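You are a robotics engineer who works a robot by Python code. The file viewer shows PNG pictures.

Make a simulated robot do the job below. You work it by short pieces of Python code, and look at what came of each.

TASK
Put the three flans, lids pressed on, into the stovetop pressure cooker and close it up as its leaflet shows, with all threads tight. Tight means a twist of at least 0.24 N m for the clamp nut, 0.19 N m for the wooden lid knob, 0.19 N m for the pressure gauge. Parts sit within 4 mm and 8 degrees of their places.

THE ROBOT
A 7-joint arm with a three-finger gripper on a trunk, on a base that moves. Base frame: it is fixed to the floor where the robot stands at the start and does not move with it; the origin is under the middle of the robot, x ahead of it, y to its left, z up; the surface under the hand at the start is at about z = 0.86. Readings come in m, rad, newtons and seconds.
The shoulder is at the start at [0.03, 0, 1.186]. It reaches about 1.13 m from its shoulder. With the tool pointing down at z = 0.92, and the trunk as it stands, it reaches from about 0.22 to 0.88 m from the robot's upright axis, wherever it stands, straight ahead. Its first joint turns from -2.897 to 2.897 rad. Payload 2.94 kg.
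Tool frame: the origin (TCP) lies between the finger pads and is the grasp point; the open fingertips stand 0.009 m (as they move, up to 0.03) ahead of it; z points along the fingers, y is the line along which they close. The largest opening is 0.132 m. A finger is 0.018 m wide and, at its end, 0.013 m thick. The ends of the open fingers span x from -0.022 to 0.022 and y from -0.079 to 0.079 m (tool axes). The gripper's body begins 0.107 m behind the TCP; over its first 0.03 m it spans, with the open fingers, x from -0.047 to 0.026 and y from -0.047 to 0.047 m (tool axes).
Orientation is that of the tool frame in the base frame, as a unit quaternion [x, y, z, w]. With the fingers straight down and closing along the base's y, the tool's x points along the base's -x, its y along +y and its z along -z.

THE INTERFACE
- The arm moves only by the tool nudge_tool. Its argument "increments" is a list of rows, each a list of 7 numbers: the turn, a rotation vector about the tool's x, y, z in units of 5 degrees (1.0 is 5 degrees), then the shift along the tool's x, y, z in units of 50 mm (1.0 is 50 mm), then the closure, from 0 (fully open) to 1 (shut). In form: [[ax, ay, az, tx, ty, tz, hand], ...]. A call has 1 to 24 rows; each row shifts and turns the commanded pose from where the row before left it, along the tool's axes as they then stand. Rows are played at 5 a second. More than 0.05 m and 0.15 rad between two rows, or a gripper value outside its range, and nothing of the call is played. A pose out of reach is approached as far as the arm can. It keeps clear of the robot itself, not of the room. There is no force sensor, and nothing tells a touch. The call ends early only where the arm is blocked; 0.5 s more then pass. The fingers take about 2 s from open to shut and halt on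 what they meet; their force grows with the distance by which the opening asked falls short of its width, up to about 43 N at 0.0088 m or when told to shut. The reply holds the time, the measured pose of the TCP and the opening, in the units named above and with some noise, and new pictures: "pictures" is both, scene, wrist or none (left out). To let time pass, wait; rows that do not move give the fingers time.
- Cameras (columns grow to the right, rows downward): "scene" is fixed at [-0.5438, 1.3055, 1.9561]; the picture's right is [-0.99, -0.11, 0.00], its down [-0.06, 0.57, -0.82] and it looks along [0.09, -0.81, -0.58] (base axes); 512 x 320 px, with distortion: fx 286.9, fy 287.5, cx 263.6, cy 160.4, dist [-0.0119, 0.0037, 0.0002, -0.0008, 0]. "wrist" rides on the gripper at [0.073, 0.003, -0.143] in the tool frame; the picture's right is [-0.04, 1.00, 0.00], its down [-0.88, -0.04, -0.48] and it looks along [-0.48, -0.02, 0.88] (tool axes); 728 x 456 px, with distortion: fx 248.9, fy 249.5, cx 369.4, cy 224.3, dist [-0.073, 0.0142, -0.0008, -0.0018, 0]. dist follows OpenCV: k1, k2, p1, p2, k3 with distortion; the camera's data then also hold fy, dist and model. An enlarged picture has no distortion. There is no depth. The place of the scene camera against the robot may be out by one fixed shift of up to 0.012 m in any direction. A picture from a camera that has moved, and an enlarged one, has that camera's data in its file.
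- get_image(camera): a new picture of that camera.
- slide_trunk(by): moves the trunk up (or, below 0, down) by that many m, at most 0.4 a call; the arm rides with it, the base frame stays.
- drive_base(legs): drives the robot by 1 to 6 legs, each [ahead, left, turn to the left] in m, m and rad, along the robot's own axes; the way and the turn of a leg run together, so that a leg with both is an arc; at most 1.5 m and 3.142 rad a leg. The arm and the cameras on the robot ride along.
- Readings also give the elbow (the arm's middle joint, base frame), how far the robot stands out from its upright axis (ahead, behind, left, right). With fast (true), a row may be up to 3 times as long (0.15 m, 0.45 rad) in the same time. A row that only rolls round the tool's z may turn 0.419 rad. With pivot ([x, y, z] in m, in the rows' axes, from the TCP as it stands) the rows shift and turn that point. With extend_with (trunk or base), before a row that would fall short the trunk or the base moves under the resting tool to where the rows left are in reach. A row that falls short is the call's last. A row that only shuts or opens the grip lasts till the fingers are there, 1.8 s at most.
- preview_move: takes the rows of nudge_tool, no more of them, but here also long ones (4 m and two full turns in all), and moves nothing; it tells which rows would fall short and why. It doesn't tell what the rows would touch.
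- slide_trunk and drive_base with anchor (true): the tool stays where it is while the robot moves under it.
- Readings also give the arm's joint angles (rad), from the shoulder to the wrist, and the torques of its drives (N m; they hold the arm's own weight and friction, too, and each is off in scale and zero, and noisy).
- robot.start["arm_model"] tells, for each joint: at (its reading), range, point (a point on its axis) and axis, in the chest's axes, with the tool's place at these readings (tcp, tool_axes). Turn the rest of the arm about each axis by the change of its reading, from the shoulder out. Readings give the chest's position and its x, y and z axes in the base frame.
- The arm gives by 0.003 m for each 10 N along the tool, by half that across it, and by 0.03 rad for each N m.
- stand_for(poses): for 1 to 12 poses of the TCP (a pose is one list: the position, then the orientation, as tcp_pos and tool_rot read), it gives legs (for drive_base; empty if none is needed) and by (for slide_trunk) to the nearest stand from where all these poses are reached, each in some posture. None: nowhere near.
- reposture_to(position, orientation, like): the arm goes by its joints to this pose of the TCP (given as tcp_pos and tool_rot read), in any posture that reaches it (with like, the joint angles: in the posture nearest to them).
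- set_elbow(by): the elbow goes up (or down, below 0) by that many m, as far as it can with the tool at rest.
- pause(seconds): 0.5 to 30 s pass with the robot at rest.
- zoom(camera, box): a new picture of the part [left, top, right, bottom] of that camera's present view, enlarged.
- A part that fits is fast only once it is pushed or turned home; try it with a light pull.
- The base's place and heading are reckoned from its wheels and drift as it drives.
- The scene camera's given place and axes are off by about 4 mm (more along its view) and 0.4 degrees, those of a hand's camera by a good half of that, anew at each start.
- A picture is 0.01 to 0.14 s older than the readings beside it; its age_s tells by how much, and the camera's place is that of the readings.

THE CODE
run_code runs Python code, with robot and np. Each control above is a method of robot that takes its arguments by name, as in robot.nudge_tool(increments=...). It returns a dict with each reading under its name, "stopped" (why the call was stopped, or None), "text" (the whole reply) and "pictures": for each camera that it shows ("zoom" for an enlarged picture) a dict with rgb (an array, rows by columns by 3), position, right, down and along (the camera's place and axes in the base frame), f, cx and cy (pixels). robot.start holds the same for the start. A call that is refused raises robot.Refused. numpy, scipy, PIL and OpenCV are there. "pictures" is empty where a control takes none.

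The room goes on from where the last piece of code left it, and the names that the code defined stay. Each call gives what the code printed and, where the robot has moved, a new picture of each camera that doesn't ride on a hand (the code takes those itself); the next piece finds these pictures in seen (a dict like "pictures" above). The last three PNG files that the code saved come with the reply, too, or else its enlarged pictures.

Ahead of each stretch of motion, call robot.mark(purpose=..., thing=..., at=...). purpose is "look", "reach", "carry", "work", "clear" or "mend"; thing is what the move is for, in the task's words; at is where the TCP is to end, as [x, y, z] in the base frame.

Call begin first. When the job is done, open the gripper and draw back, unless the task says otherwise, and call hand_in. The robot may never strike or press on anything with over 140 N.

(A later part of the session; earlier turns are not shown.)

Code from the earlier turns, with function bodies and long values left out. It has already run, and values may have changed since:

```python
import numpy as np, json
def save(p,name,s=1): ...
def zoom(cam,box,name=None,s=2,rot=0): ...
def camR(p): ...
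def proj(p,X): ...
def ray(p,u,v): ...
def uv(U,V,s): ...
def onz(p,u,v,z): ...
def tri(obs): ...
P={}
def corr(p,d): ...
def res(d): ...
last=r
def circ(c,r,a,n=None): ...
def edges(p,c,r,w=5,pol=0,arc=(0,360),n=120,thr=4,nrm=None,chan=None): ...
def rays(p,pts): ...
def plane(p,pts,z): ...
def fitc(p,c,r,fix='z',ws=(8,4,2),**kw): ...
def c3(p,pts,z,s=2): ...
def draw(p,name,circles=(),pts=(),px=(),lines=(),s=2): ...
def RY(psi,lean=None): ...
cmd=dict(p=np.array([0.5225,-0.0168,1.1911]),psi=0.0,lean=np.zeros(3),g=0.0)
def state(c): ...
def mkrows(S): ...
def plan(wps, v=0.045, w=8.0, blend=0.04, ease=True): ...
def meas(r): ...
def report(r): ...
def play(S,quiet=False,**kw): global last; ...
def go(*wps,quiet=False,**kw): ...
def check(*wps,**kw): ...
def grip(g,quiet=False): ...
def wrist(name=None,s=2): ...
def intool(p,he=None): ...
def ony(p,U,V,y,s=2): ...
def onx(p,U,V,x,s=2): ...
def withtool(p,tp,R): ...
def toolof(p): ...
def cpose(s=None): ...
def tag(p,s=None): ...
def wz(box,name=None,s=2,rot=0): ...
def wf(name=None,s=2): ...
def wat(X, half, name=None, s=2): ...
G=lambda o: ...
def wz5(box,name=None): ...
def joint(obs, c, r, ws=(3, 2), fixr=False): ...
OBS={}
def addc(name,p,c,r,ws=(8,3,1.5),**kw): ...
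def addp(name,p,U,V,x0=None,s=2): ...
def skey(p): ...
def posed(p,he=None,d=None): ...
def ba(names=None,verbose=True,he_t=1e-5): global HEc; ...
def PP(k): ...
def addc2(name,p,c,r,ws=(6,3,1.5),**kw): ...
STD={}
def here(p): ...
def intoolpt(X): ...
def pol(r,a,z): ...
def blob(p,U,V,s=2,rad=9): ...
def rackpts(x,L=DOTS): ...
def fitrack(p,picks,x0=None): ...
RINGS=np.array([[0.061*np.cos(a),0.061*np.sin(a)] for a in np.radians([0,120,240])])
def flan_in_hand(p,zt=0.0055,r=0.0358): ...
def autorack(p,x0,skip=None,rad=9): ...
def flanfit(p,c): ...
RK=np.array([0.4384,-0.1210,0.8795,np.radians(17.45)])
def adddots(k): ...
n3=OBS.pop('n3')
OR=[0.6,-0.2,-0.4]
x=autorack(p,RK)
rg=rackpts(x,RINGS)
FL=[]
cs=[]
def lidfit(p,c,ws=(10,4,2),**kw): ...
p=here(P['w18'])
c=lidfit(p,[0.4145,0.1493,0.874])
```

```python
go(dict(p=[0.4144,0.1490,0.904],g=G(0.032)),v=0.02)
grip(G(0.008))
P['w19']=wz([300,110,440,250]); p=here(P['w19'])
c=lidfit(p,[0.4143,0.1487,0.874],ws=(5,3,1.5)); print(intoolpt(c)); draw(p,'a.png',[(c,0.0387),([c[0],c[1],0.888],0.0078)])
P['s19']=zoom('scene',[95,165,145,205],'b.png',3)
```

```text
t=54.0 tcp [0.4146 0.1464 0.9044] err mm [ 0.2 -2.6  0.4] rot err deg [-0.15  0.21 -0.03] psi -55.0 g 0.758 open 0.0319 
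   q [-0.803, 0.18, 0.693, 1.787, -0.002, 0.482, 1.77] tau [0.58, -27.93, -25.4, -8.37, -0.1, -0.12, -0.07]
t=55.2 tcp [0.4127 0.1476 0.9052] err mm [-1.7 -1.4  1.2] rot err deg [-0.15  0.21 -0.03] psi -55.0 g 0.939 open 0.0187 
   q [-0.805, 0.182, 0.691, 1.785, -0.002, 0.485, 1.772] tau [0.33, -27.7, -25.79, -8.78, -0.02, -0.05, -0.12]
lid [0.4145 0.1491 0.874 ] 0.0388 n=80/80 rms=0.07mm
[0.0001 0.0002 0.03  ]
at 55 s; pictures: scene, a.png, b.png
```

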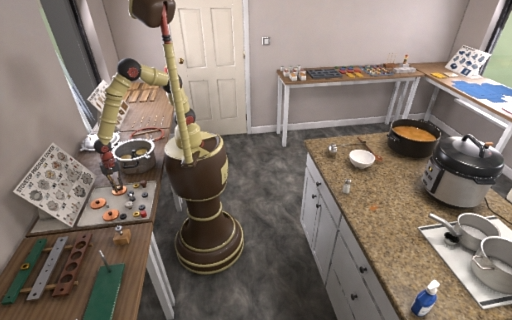

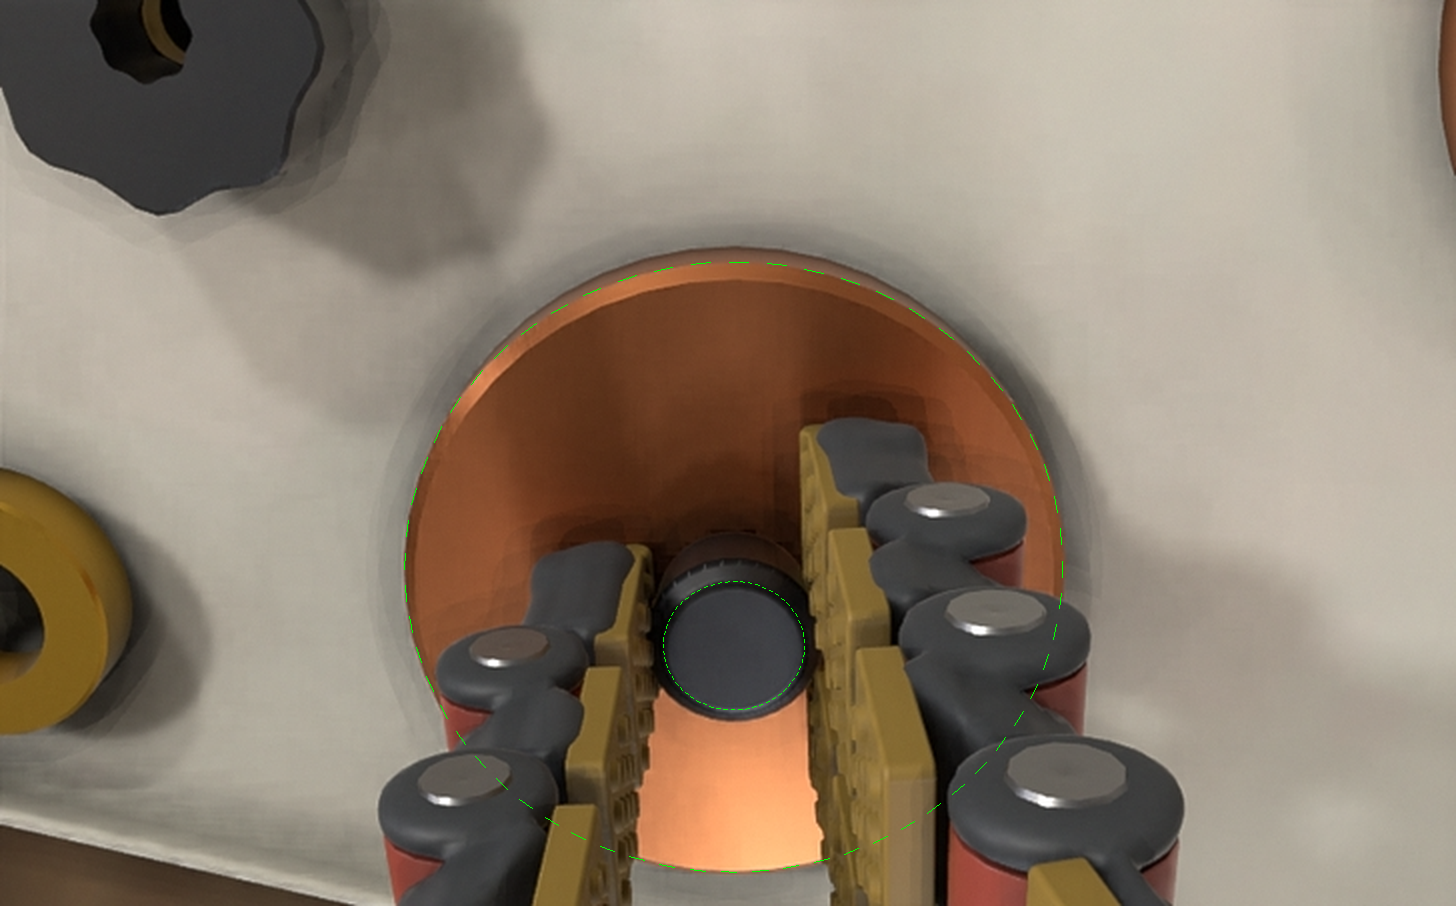

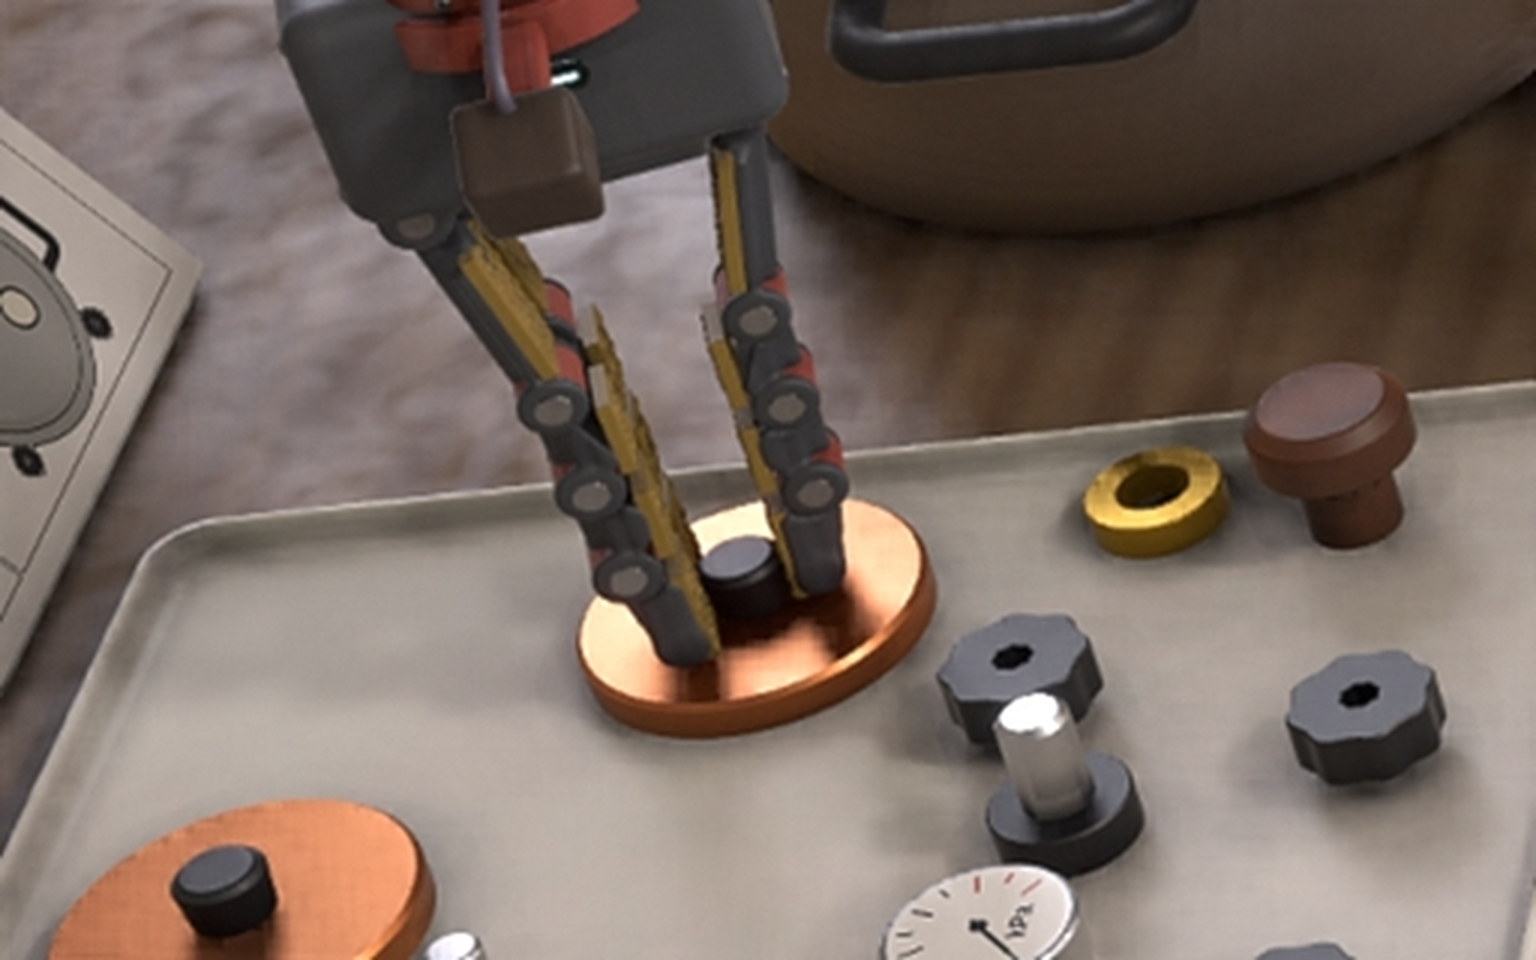

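```python
RK=np.array([0.4378,-0.1212,0.8795,np.radians(17.35)])
FLo=np.array([[0.0,-0.0003],[0.0008,0.0003],[0.0006,0.0]])
def flanW(x,i): return rackpts(x,RINGS)[i]+np.r_[FLo[i],0.042]
f=flanW(RK,2)
robot.mark(purpose='carry',thing='flan lid',at=[f[0],f[1],0.953])
go(dict(z=1.08,b=0.05),dict(p=[f[0],f[1],1.075],b=0.035),dict(z=1.0,v=0.035,b=0),dict(z=0.968,v=0.02))
def lidcheck(key,i,name='a.png'):
    P[key]=wz([200,20,540,300]); p=here(P[key]); x=autorack(p,RK); f=flanW(x,i)
    t,R=cpose(); c=lidfit(p,t+R@np.array([0,0,0.030]),ws=(4,2,1.5)); print('in hand',intoolpt(c)); print('flan-lid mm',(f-c)*1000)
    draw(p,name,[(c,0.0388),(f,0.036)],pts=rackpts(x)); return f-c
d=lidcheck('w20',2)
```

```text
t=59.0 tcp [ 0.4237 -0.1817  0.9696] err mm [-1.3 -1.   1.6] rot err deg [-0.15  0.21 -0.03] psi -55.0 g 0.939 open 0.0183 
   q [-0.03, -0.192, 0.707, 2.135, -0.007, 0.49, 1.0] tau [0.94, -16.2, -21.51, -9.28, -0.02, -0.07, -0.07]
15 dots rack [ 0.4373 -0.1213  0.8789] yaw 17.3 rms px 0.14
lid [ 0.4248 -0.1804  0.938 ] 0.0386 n=56/57 rms=0.16mm
in hand [0.0004 0.0001 0.03  ]
flan-lid mm [ -0.3114  -0.4103 -17.0956]
at 59 s; pictures: scene, a.png
```

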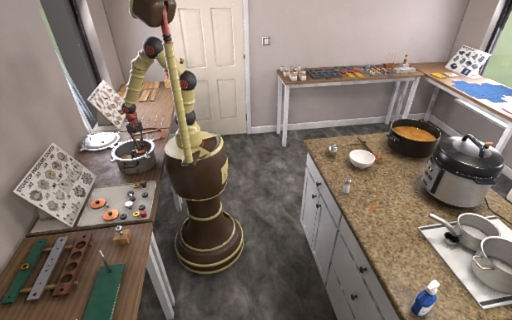

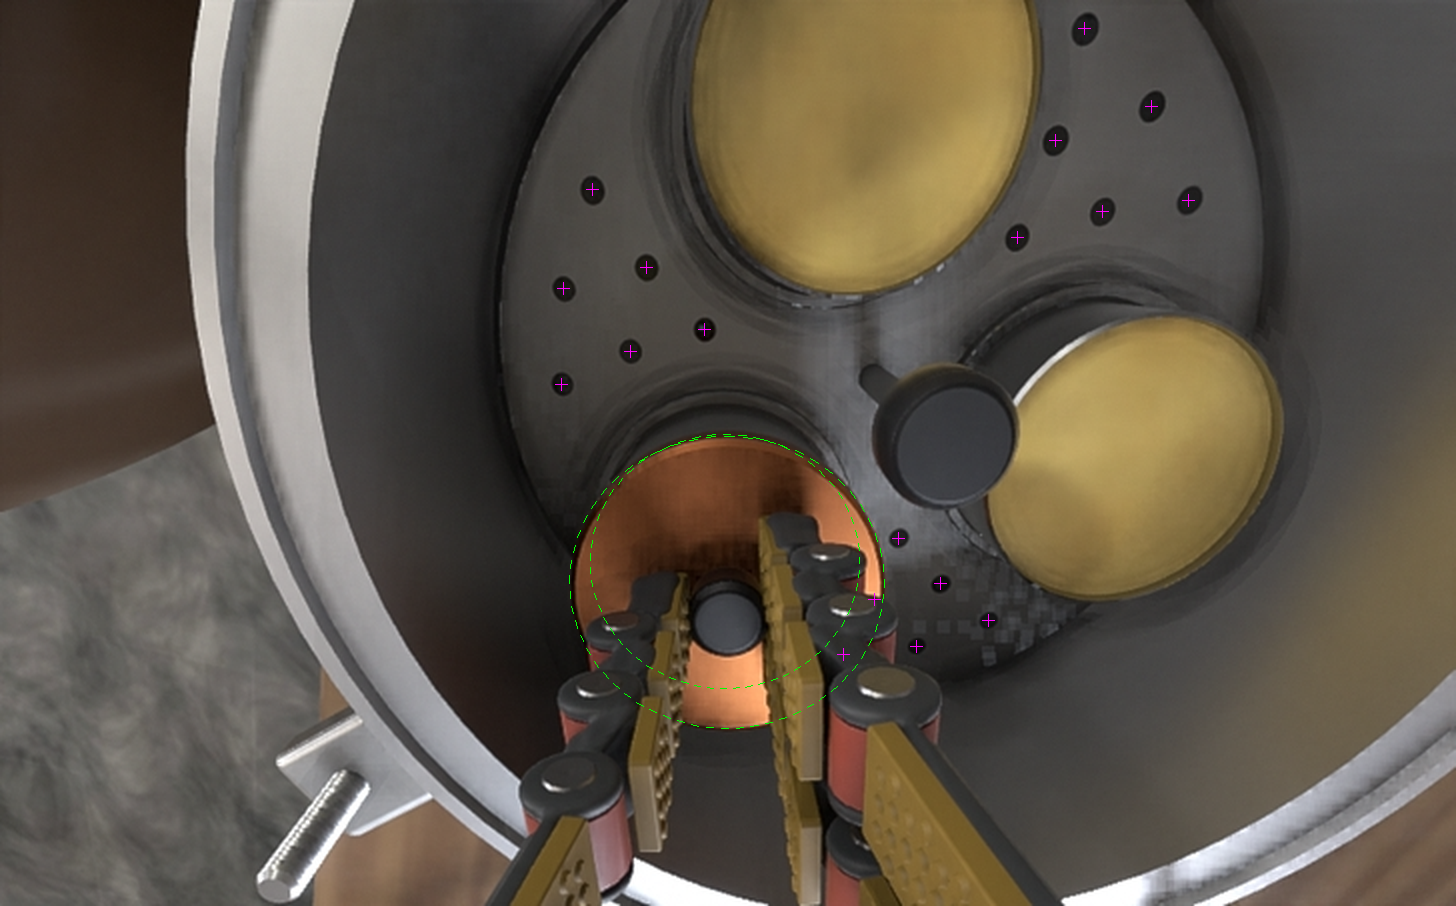

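```python
def lidheight(key,i,name='a.png'):
    P[key]=wz([200,20,540,300]); p=here(P[key]); x=autorack(p,RK); f=flanW(x,i)
    P[key+'z']=wz([305,140,435,280]); q=here(P[key+'z'])
    t,R=cpose(); c,_=fitc(q,t+R@np.array([0,0,0.030]),0.0388,fix='r',ws=(6,3,1.5),chan=OR,pol=-1,thr=2)
    print('in hand',intoolpt(c),fitc.info,'lid above plate mm %.1f'%((c[2]-x[2])*1000),'offset',((f-c)*1000)[:2].round(1),'push mm %.1f'%((0.8795-x[2])*1000))
    draw(p,name,[(c,0.0388)],pts=rackpts(x))
robot.mark(purpose='work',thing='flan lid',at=[cmd['p'][0],cmd['p'][1],0.953])
go(dict(dp=[-0.0002,-0.0002,0],z=0.952),v=0.007)
lidheight('w21',2)
```

```text
t=60.1 tcp [ 0.424  -0.182   0.9546] err mm [-0.8 -1.1  2.6] rot err deg [-0.31  0.16 -0.18] psi -55.0 g 0.939 open 0.0183 
   q [-0.031, -0.169, 0.73, 2.128, -0.01, 0.456, 1.004] tau [0.03, -14.27, -18.91, -7.41, 0.09, -0.08, -0.02]
15 dots rack [ 0.4376 -0.1211  0.8765] yaw 17.32 rms px 0.24
in hand [-0.0001  0.0002  0.0306] n=70/70 rms=0.07mm lid above plate mm 44.9 offset [-0.2  0.4] push mm 3.0
at 60 s; pictures: scene, a.png
```

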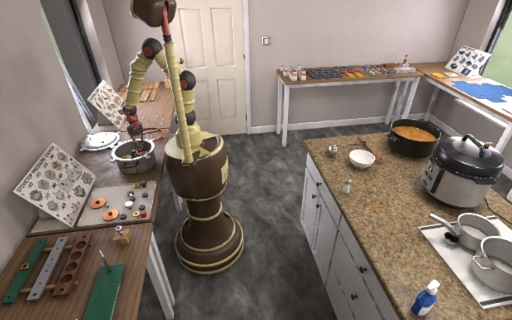

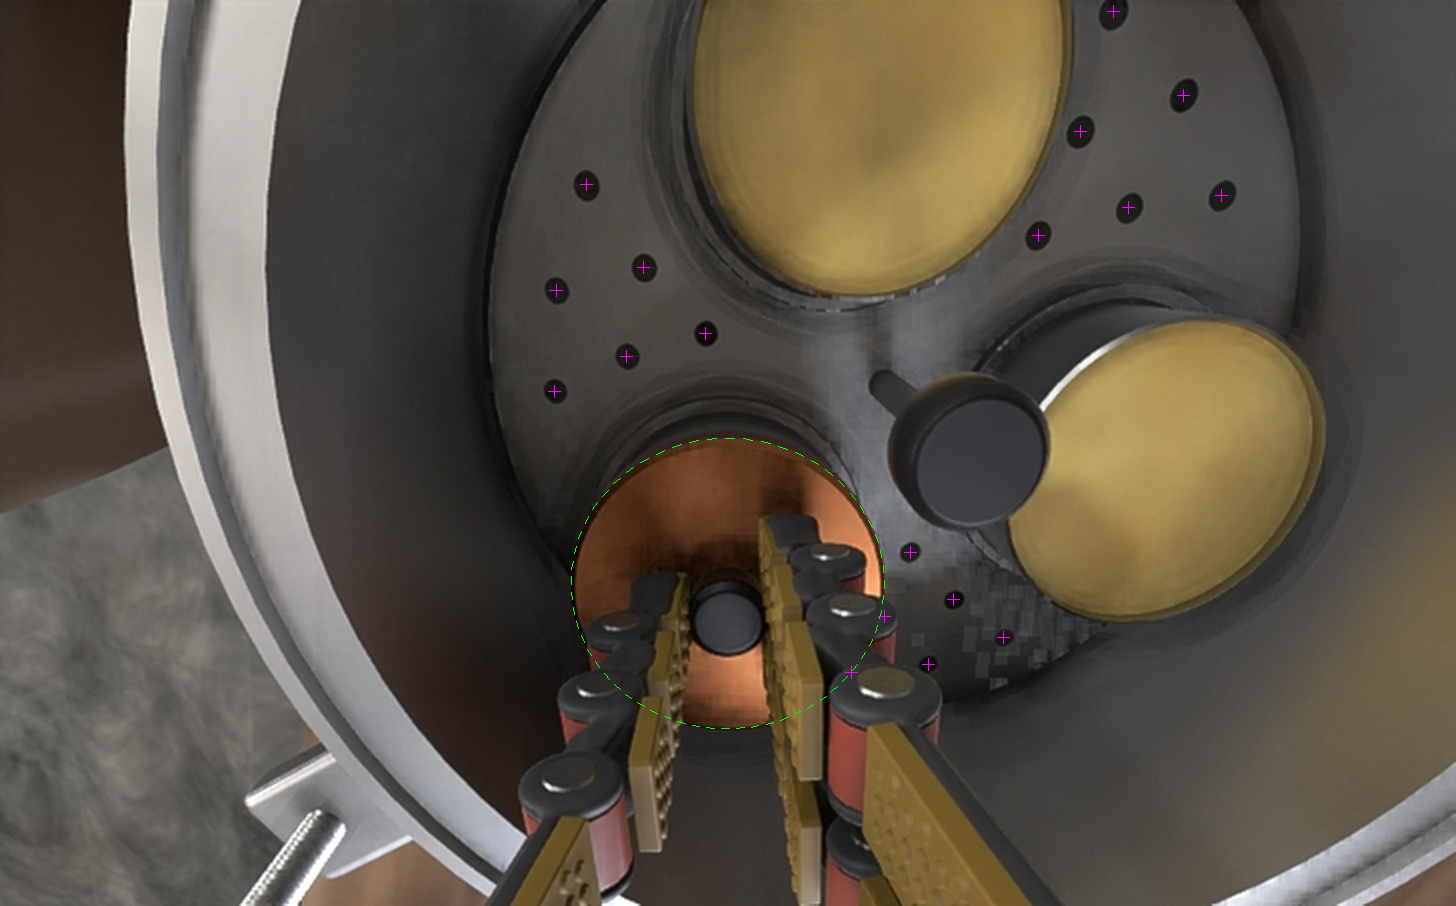

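```python
go(dict(z=0.943),v=0.004)
lidheight('w22',2)
```

```text
t=61.1 tcp [ 0.423  -0.183   0.9545] err mm [-1.8 -2.1 11.5] rot err deg [-0.2   0.11 -0.28] psi -55.0 g 0.939 open 0.0183 
   q [-0.03, -0.159, 0.733, 2.119, -0.009, 0.452, 1.002] tau [-0.8, -8.31, -10.97, -6.0, 0.34, -1.2, -0.24]
6 dots rack [ 0.4372 -0.1212  0.8685] yaw 17.44 rms px 0.07
in hand [0.     0.0001 0.0288] n=68/68 rms=0.07mm lid above plate mm 45.7 offset [-0.4  0.1] push mm 11.0
at 61 s; pictures: scene, a.png
```

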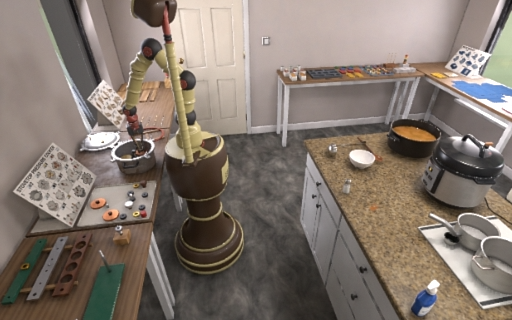

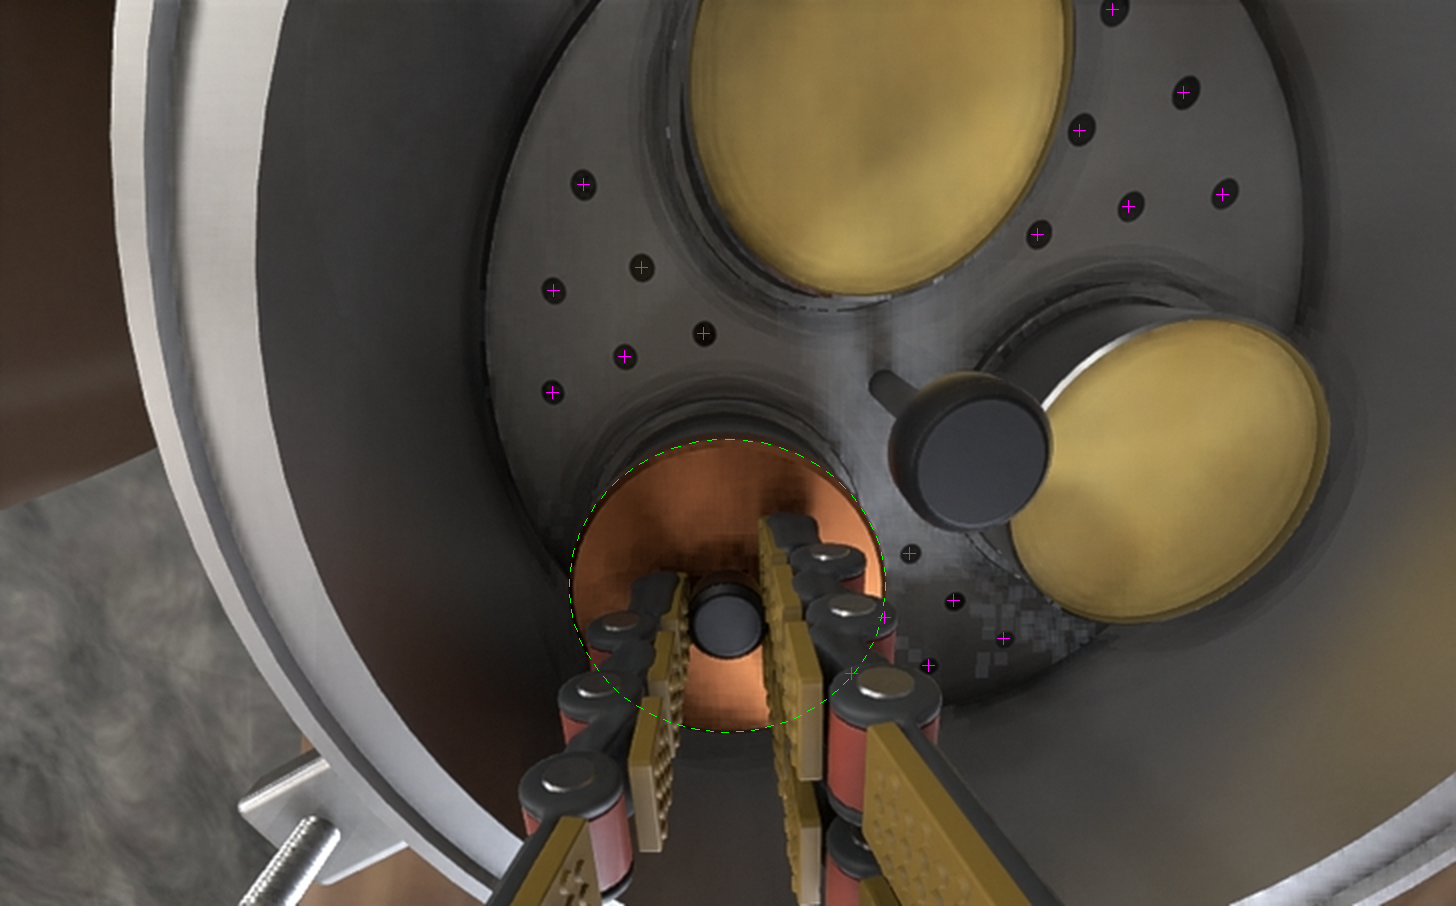

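```python
def enh(p,name,lo=0,hi=120):
    a=np.clip((np.asarray(p['rgb']).astype(float)-lo)/(hi-lo),0,1)*255; save(dict(rgb=a),name,2)
P['w22y']=wz([325,120,415,180]); enh(P['w22y'],'a.png')
go(dict(z=0.9575),v=0.006)
P['w23y']=wz([325,120,415,180]); enh(P['w23y'],'b.png')
lidheight('w23',2,'c.png')
```

```text
t=62.3 tcp [ 0.4227 -0.1818  0.9575] err mm [-2.1 -0.9  0. ] rot err deg [-0.36  0.06 -0.18] psi -55.0 g 0.939 open 0.0183 
   q [-0.028, -0.176, 0.724, 2.131, -0.009, 0.463, 1.0] tau [0.31, -17.27, -22.52, -9.44, -0.03, -0.08, -0.07]
15 dots rack [ 0.4377 -0.1207  0.879 ] yaw 17.33 rms px 0.26
in hand [0.     0.0002 0.0287] n=71/71 rms=0.07mm lid above plate mm 49.8 offset [0.1 0.6] push mm 0.5
at 62 s; pictures: scene, a.png, b.png, c.png
```

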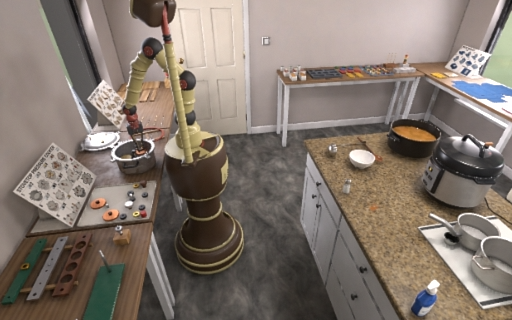

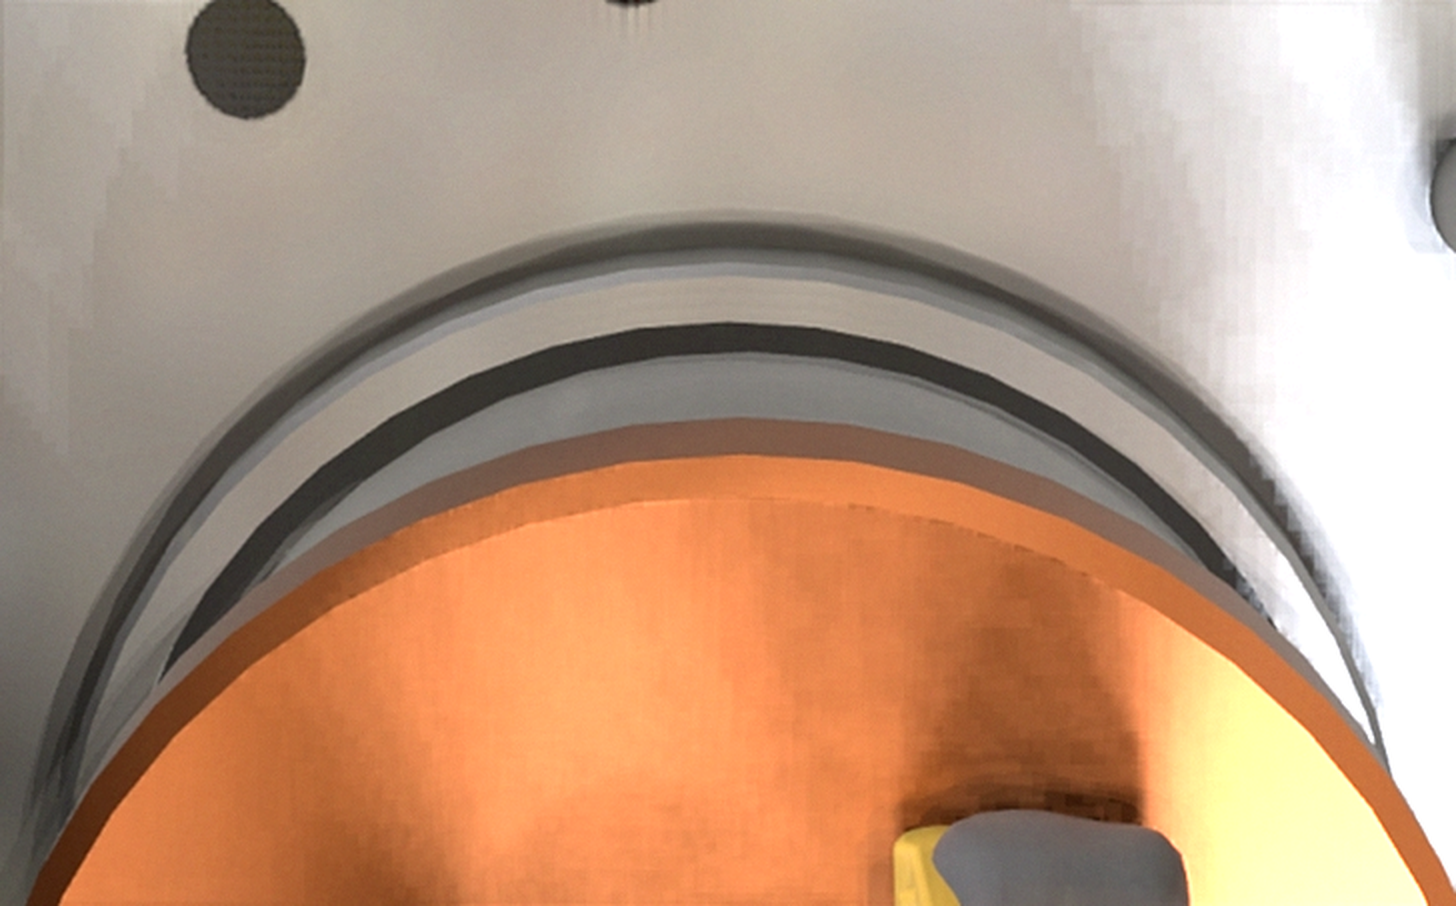

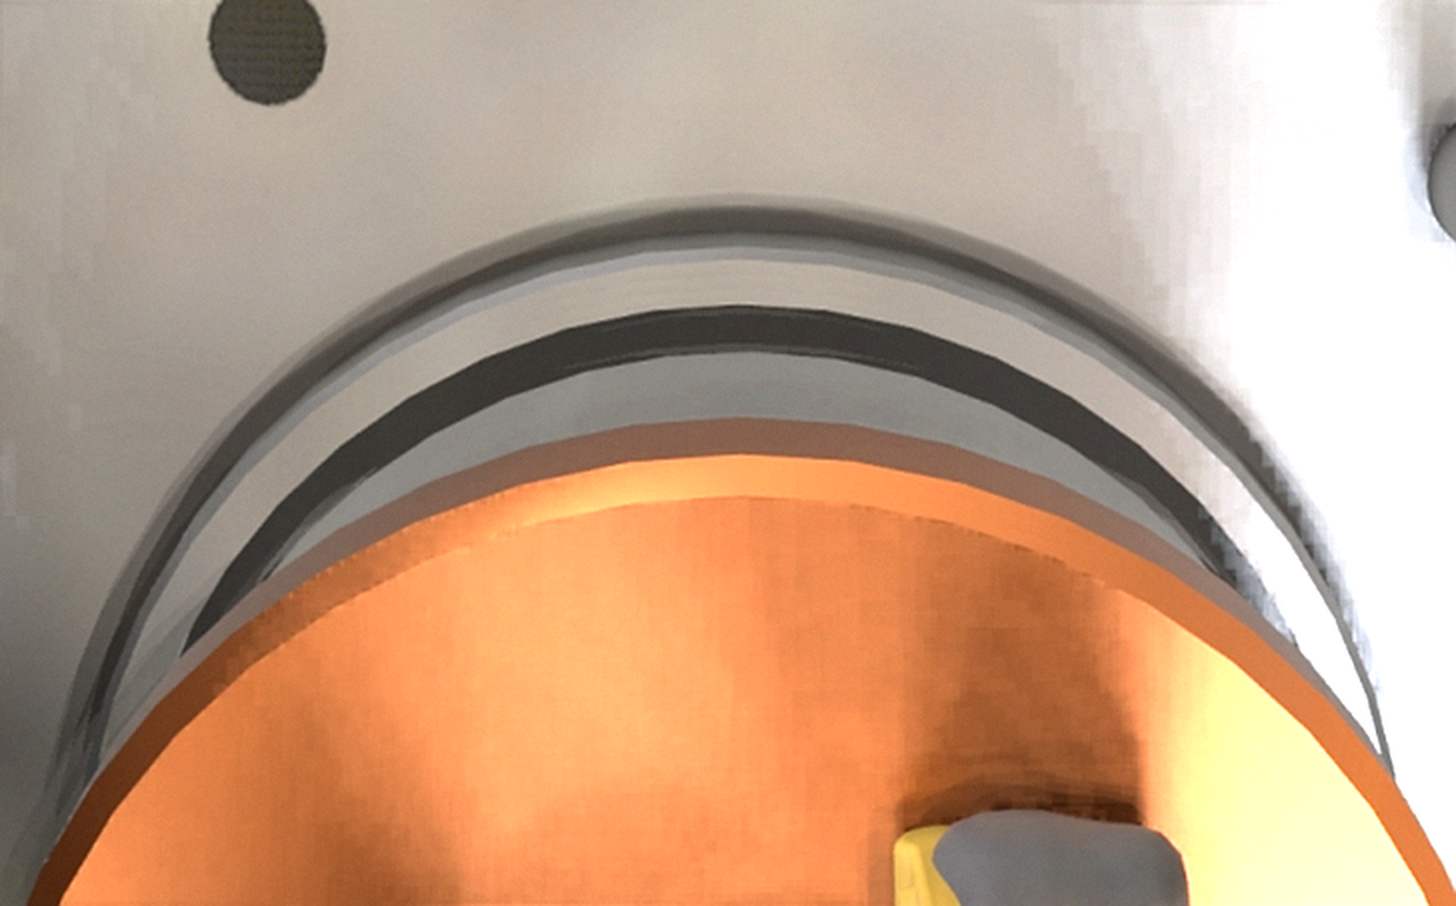

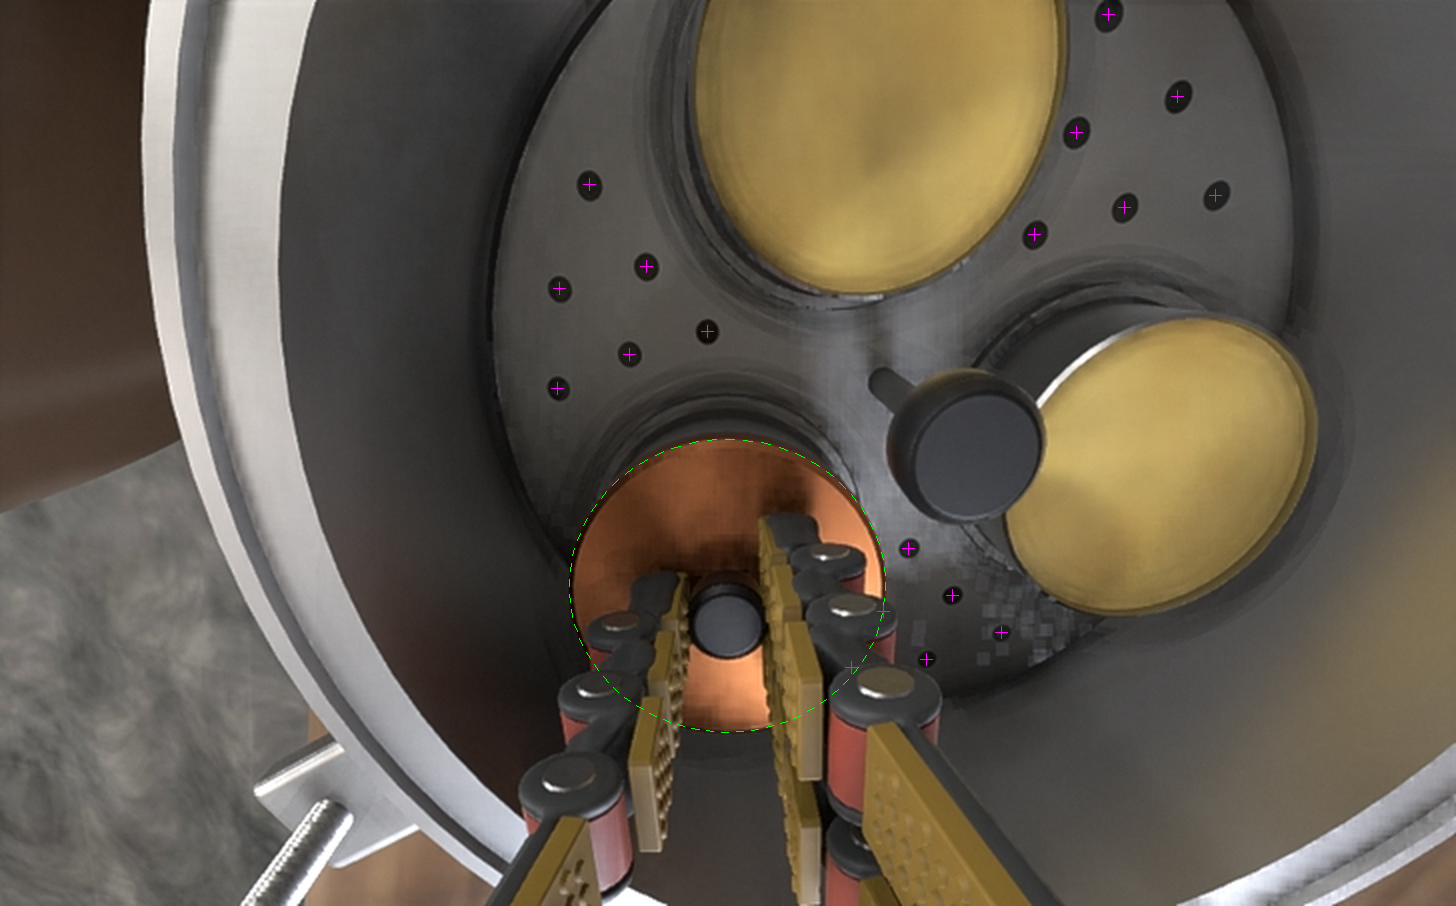

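```python
go(dict(z=0.952),v=0.006,quiet=True)
robot.mark(purpose='clear',thing='flan lid',at=[0.425,-0.181,1.06])
grip(G(0.034),quiet=True)
def fetch_lid(xy,psi,key):
    robot.mark(purpose='reach',thing='flan lid',at=[xy[0],xy[1],0.904])
    go(dict(z=1.07,b=0.04),dict(p=[0.5*xy[0]+0.21,0.13,1.06],psi=0.75*psi+0.25*cmd['psi'],g=G(0.038),b=0.06),dict(p=[xy[0],xy[1],0.96],psi=psi,b=0.02),dict(z=0.94))
    P[key]=wz([300,110,440,250]); p=here(P[key]); c=lidfit(p,[xy[0],xy[1],0.874]); draw(p,'a.png',[(c,0.0387)])
    assert np.hypot(*(c[:2]-xy))<0.004
    go(dict(p=[c[0],c[1],0.9035],g=G(0.032)),v=0.02,quiet=True)
    grip(G(0.008))
    p=here(wz([300,110,440,250])); c=lidfit(p,c,ws=(5,3,1.5)); print(intoolpt(c)); draw(p,'a.png',[(c,0.0387)])
    assert 0.016<last['opening']<0.021
def bring_lid(i,psi,key):
    f=flanW(RK,i)
    robot.mark(purpose='carry',thing='flan lid',at=[f[0],f[1],0.953])
    go(dict(z=1.08,b=0.05),dict(p=[f[0],f[1],1.075],psi=psi,b=0.035),dict(z=1.0,v=0.035,b=0),dict(z=0.968,v=0.02))
    return lidcheck(key,i,'b.png')
fetch_lid(np.array([0.4748,0.2638]),-20,'w24')
d=bring_lid(0,-10,'w25')
```

```text
t=67.6 tcp [0.4729 0.2623 0.9419] err mm [-1.9 -1.5  1.9] rot err deg [-0.36 -0.05 -0.15] psi -20.0 g 0.712 open 0.0379 
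   q [-0.867, 0.386, 0.545, 1.492, -0.005, 0.716, 1.223] tau [-0.05, -34.54, -29.06, -11.6, 0.02, -0.13, -0.08]
lid [0.476  0.2643 0.874 ] 0.0386 n=85/85 rms=0.07mm
t=70.0 tcp [0.4736 0.2629 0.9039] err mm [-2.4 -1.4  0.4] rot err deg [-0.07  0.25 -0.04] psi -20.0 g 0.939 open 0.0188 
   q [-0.864, 0.438, 0.569, 1.473, 0.005, 0.66, 1.21] tau [0.48, -35.83, -29.22, -10.47, -0.04, -0.06, -0.06]
lid [0.4761 0.2644 0.874 ] 0.0388 n=82/82 rms=0.05mm
[-0.0001  0.0002  0.0295]
t=73.9 tcp [ 0.4938 -0.1048  0.9675] err mm [-2.2 -1.5 -0.5] rot err deg [-0.1   0.12 -0.1 ] psi -10.0 g 0.939 open 0.0188 
   q [-0.209, -0.031, 0.672, 1.944, -0.002, 0.557, 0.386] tau [0.69, -21.65, -24.79, -9.92, -0.07, 0.03, -0.02]
15 dots rack [ 0.4385 -0.1217  0.8787] yaw 17.19 rms px 0.2
lid [ 0.496  -0.1033  0.938 ] 0.0388 n=66/67 rms=0.10mm
in hand [-0.0001  0.0001  0.03  ]
flan-lid mm [  0.7071  -0.6866 -17.3155]
at 74 s; pictures: scene, a.png, b.png
```

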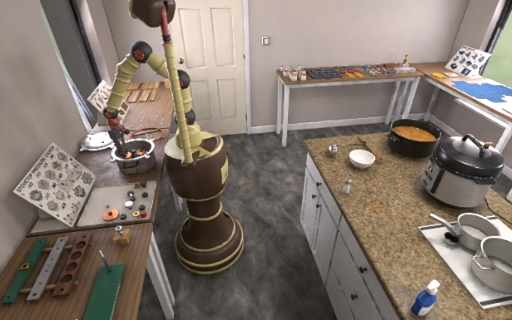

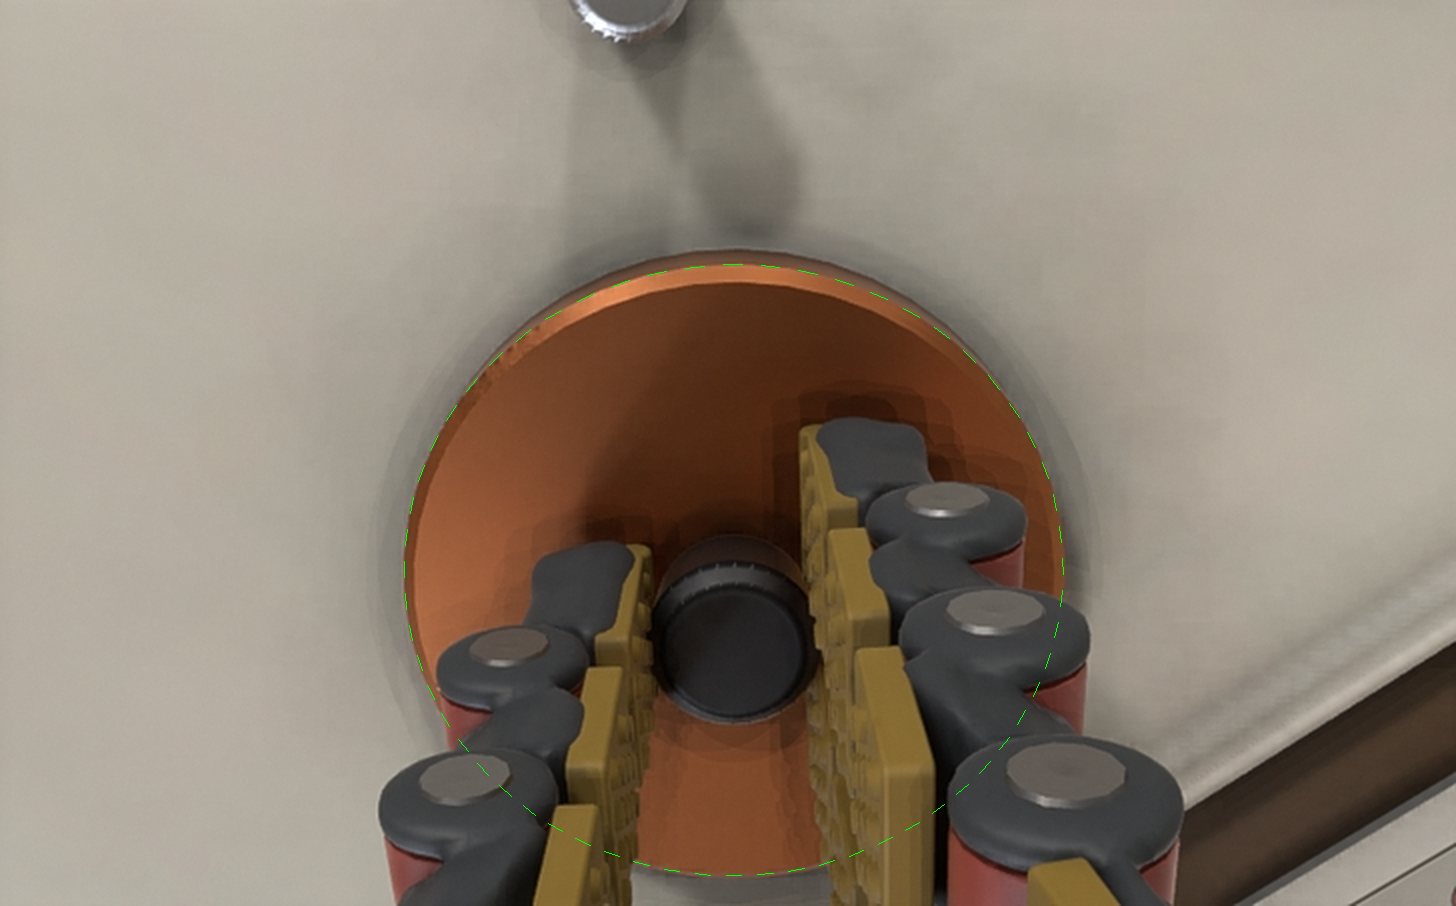

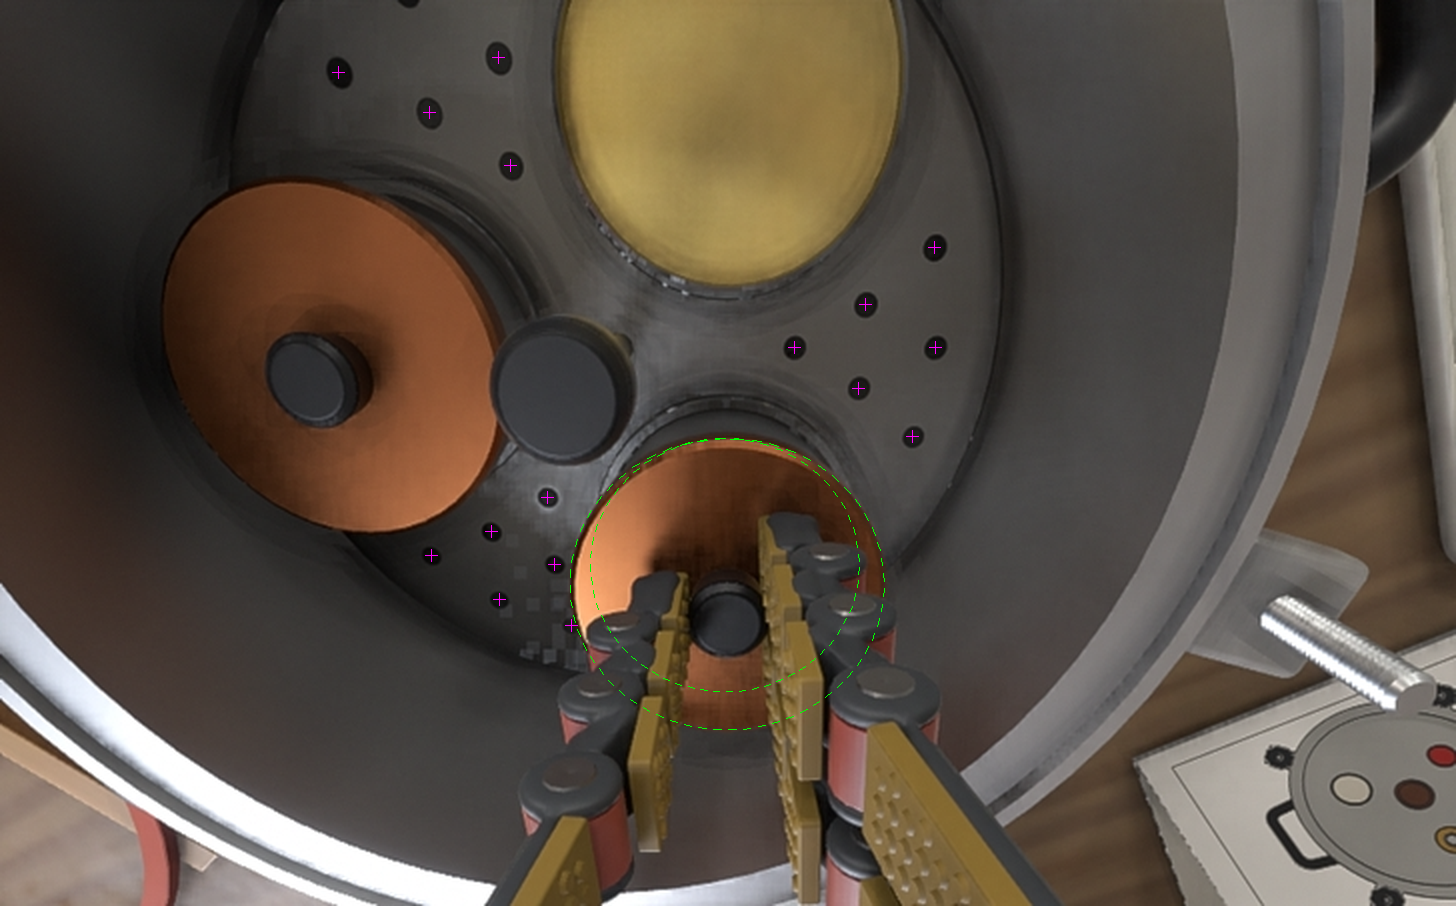

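```python
def lidheight(key,i,name='a.png'):
    dz=last['tcp_pos'][2]-cmd['p'][2]
    P[key]=wz([200,20,540,300]); p=here(P[key]); x=autorack(p,RK-[0,0,dz,0]); f=flanW(x,i)
    P[key+'z']=wz([305,140,435,280]); q=here(P[key+'z'])
    t,R=cpose(); c,_=fitc(q,t+R@np.array([0,0,0.030]),0.0388,fix='r',ws=(6,3,1.5),chan=OR,pol=-1,thr=2)
    h=(c[2]-x[2])*1000
    print('in hand',intoolpt(c),fitc.info,'lid above plate mm %.1f'%h,'offset',((f-c)*1000)[:2].round(1),'push mm %.1f'%((0.8795-x[2])*1000))
    draw(p,name,[(c,0.0388)],pts=rackpts(x)); return h
def press_lid(d,i,key):
    robot.mark(purpose='work',thing='flan lid',at=[cmd['p'][0],cmd['p'][1],0.953])
    go(dict(dp=[0.7*d[0],0.7*d[1],0],z=0.961,b=0),dict(z=0.952),v=0.007)
    h=lidheight(key,i)
    if h>47: return h
    go(dict(z=0.944),v=0.004)
    return lidheight(key+'b',i)
h=press_lid(d,0,'w26')
P['w26y']=wz([325,120,415,180]); enh(P['w26y'],'b.png')
```

```text
t=75.0 tcp [ 0.4939 -0.1055  0.9548] err mm [-2.6 -1.7  2.8] rot err deg [-0.1   0.12 -0.1 ] psi -10.0 g 0.939 open 0.0188 
   q [-0.208, -0.009, 0.689, 1.936, 0.0, 0.525, 0.384] tau [0.48, -19.51, -21.59, -8.28, -0.06, -0.15, -0.03]
15 dots rack [ 0.4386 -0.1216  0.8763] yaw 17.17 rms px 0.14
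in hand [-0.0003  0.0002  0.0298] n=75/75 rms=0.06mm lid above plate mm 45.9 offset [ 0.2 -0.2] push mm 3.2
t=75.9 tcp [ 0.4955 -0.1049  0.9539] err mm [-1.  -1.1  9.9] rot err deg [0.02 0.23 0.02] psi -10.0 g 0.939 open 0.0184 
   q [-0.208, 0.003, 0.689, 1.923, 0.0, 0.527, 0.382] tau [0.49, -12.92, -13.88, -5.83, 0.02, -0.89, -0.03]
13 dots rack [ 0.437  -0.1219  0.8705] yaw 17.04 rms px 0.3
in hand [-0.0003  0.0002  0.0301] n=58/58 rms=0.09mm lid above plate mm 43.4 offset [-1.5 -0.7] push mm 9.0
at 76 s; pictures: scene, a.png, b.png
```

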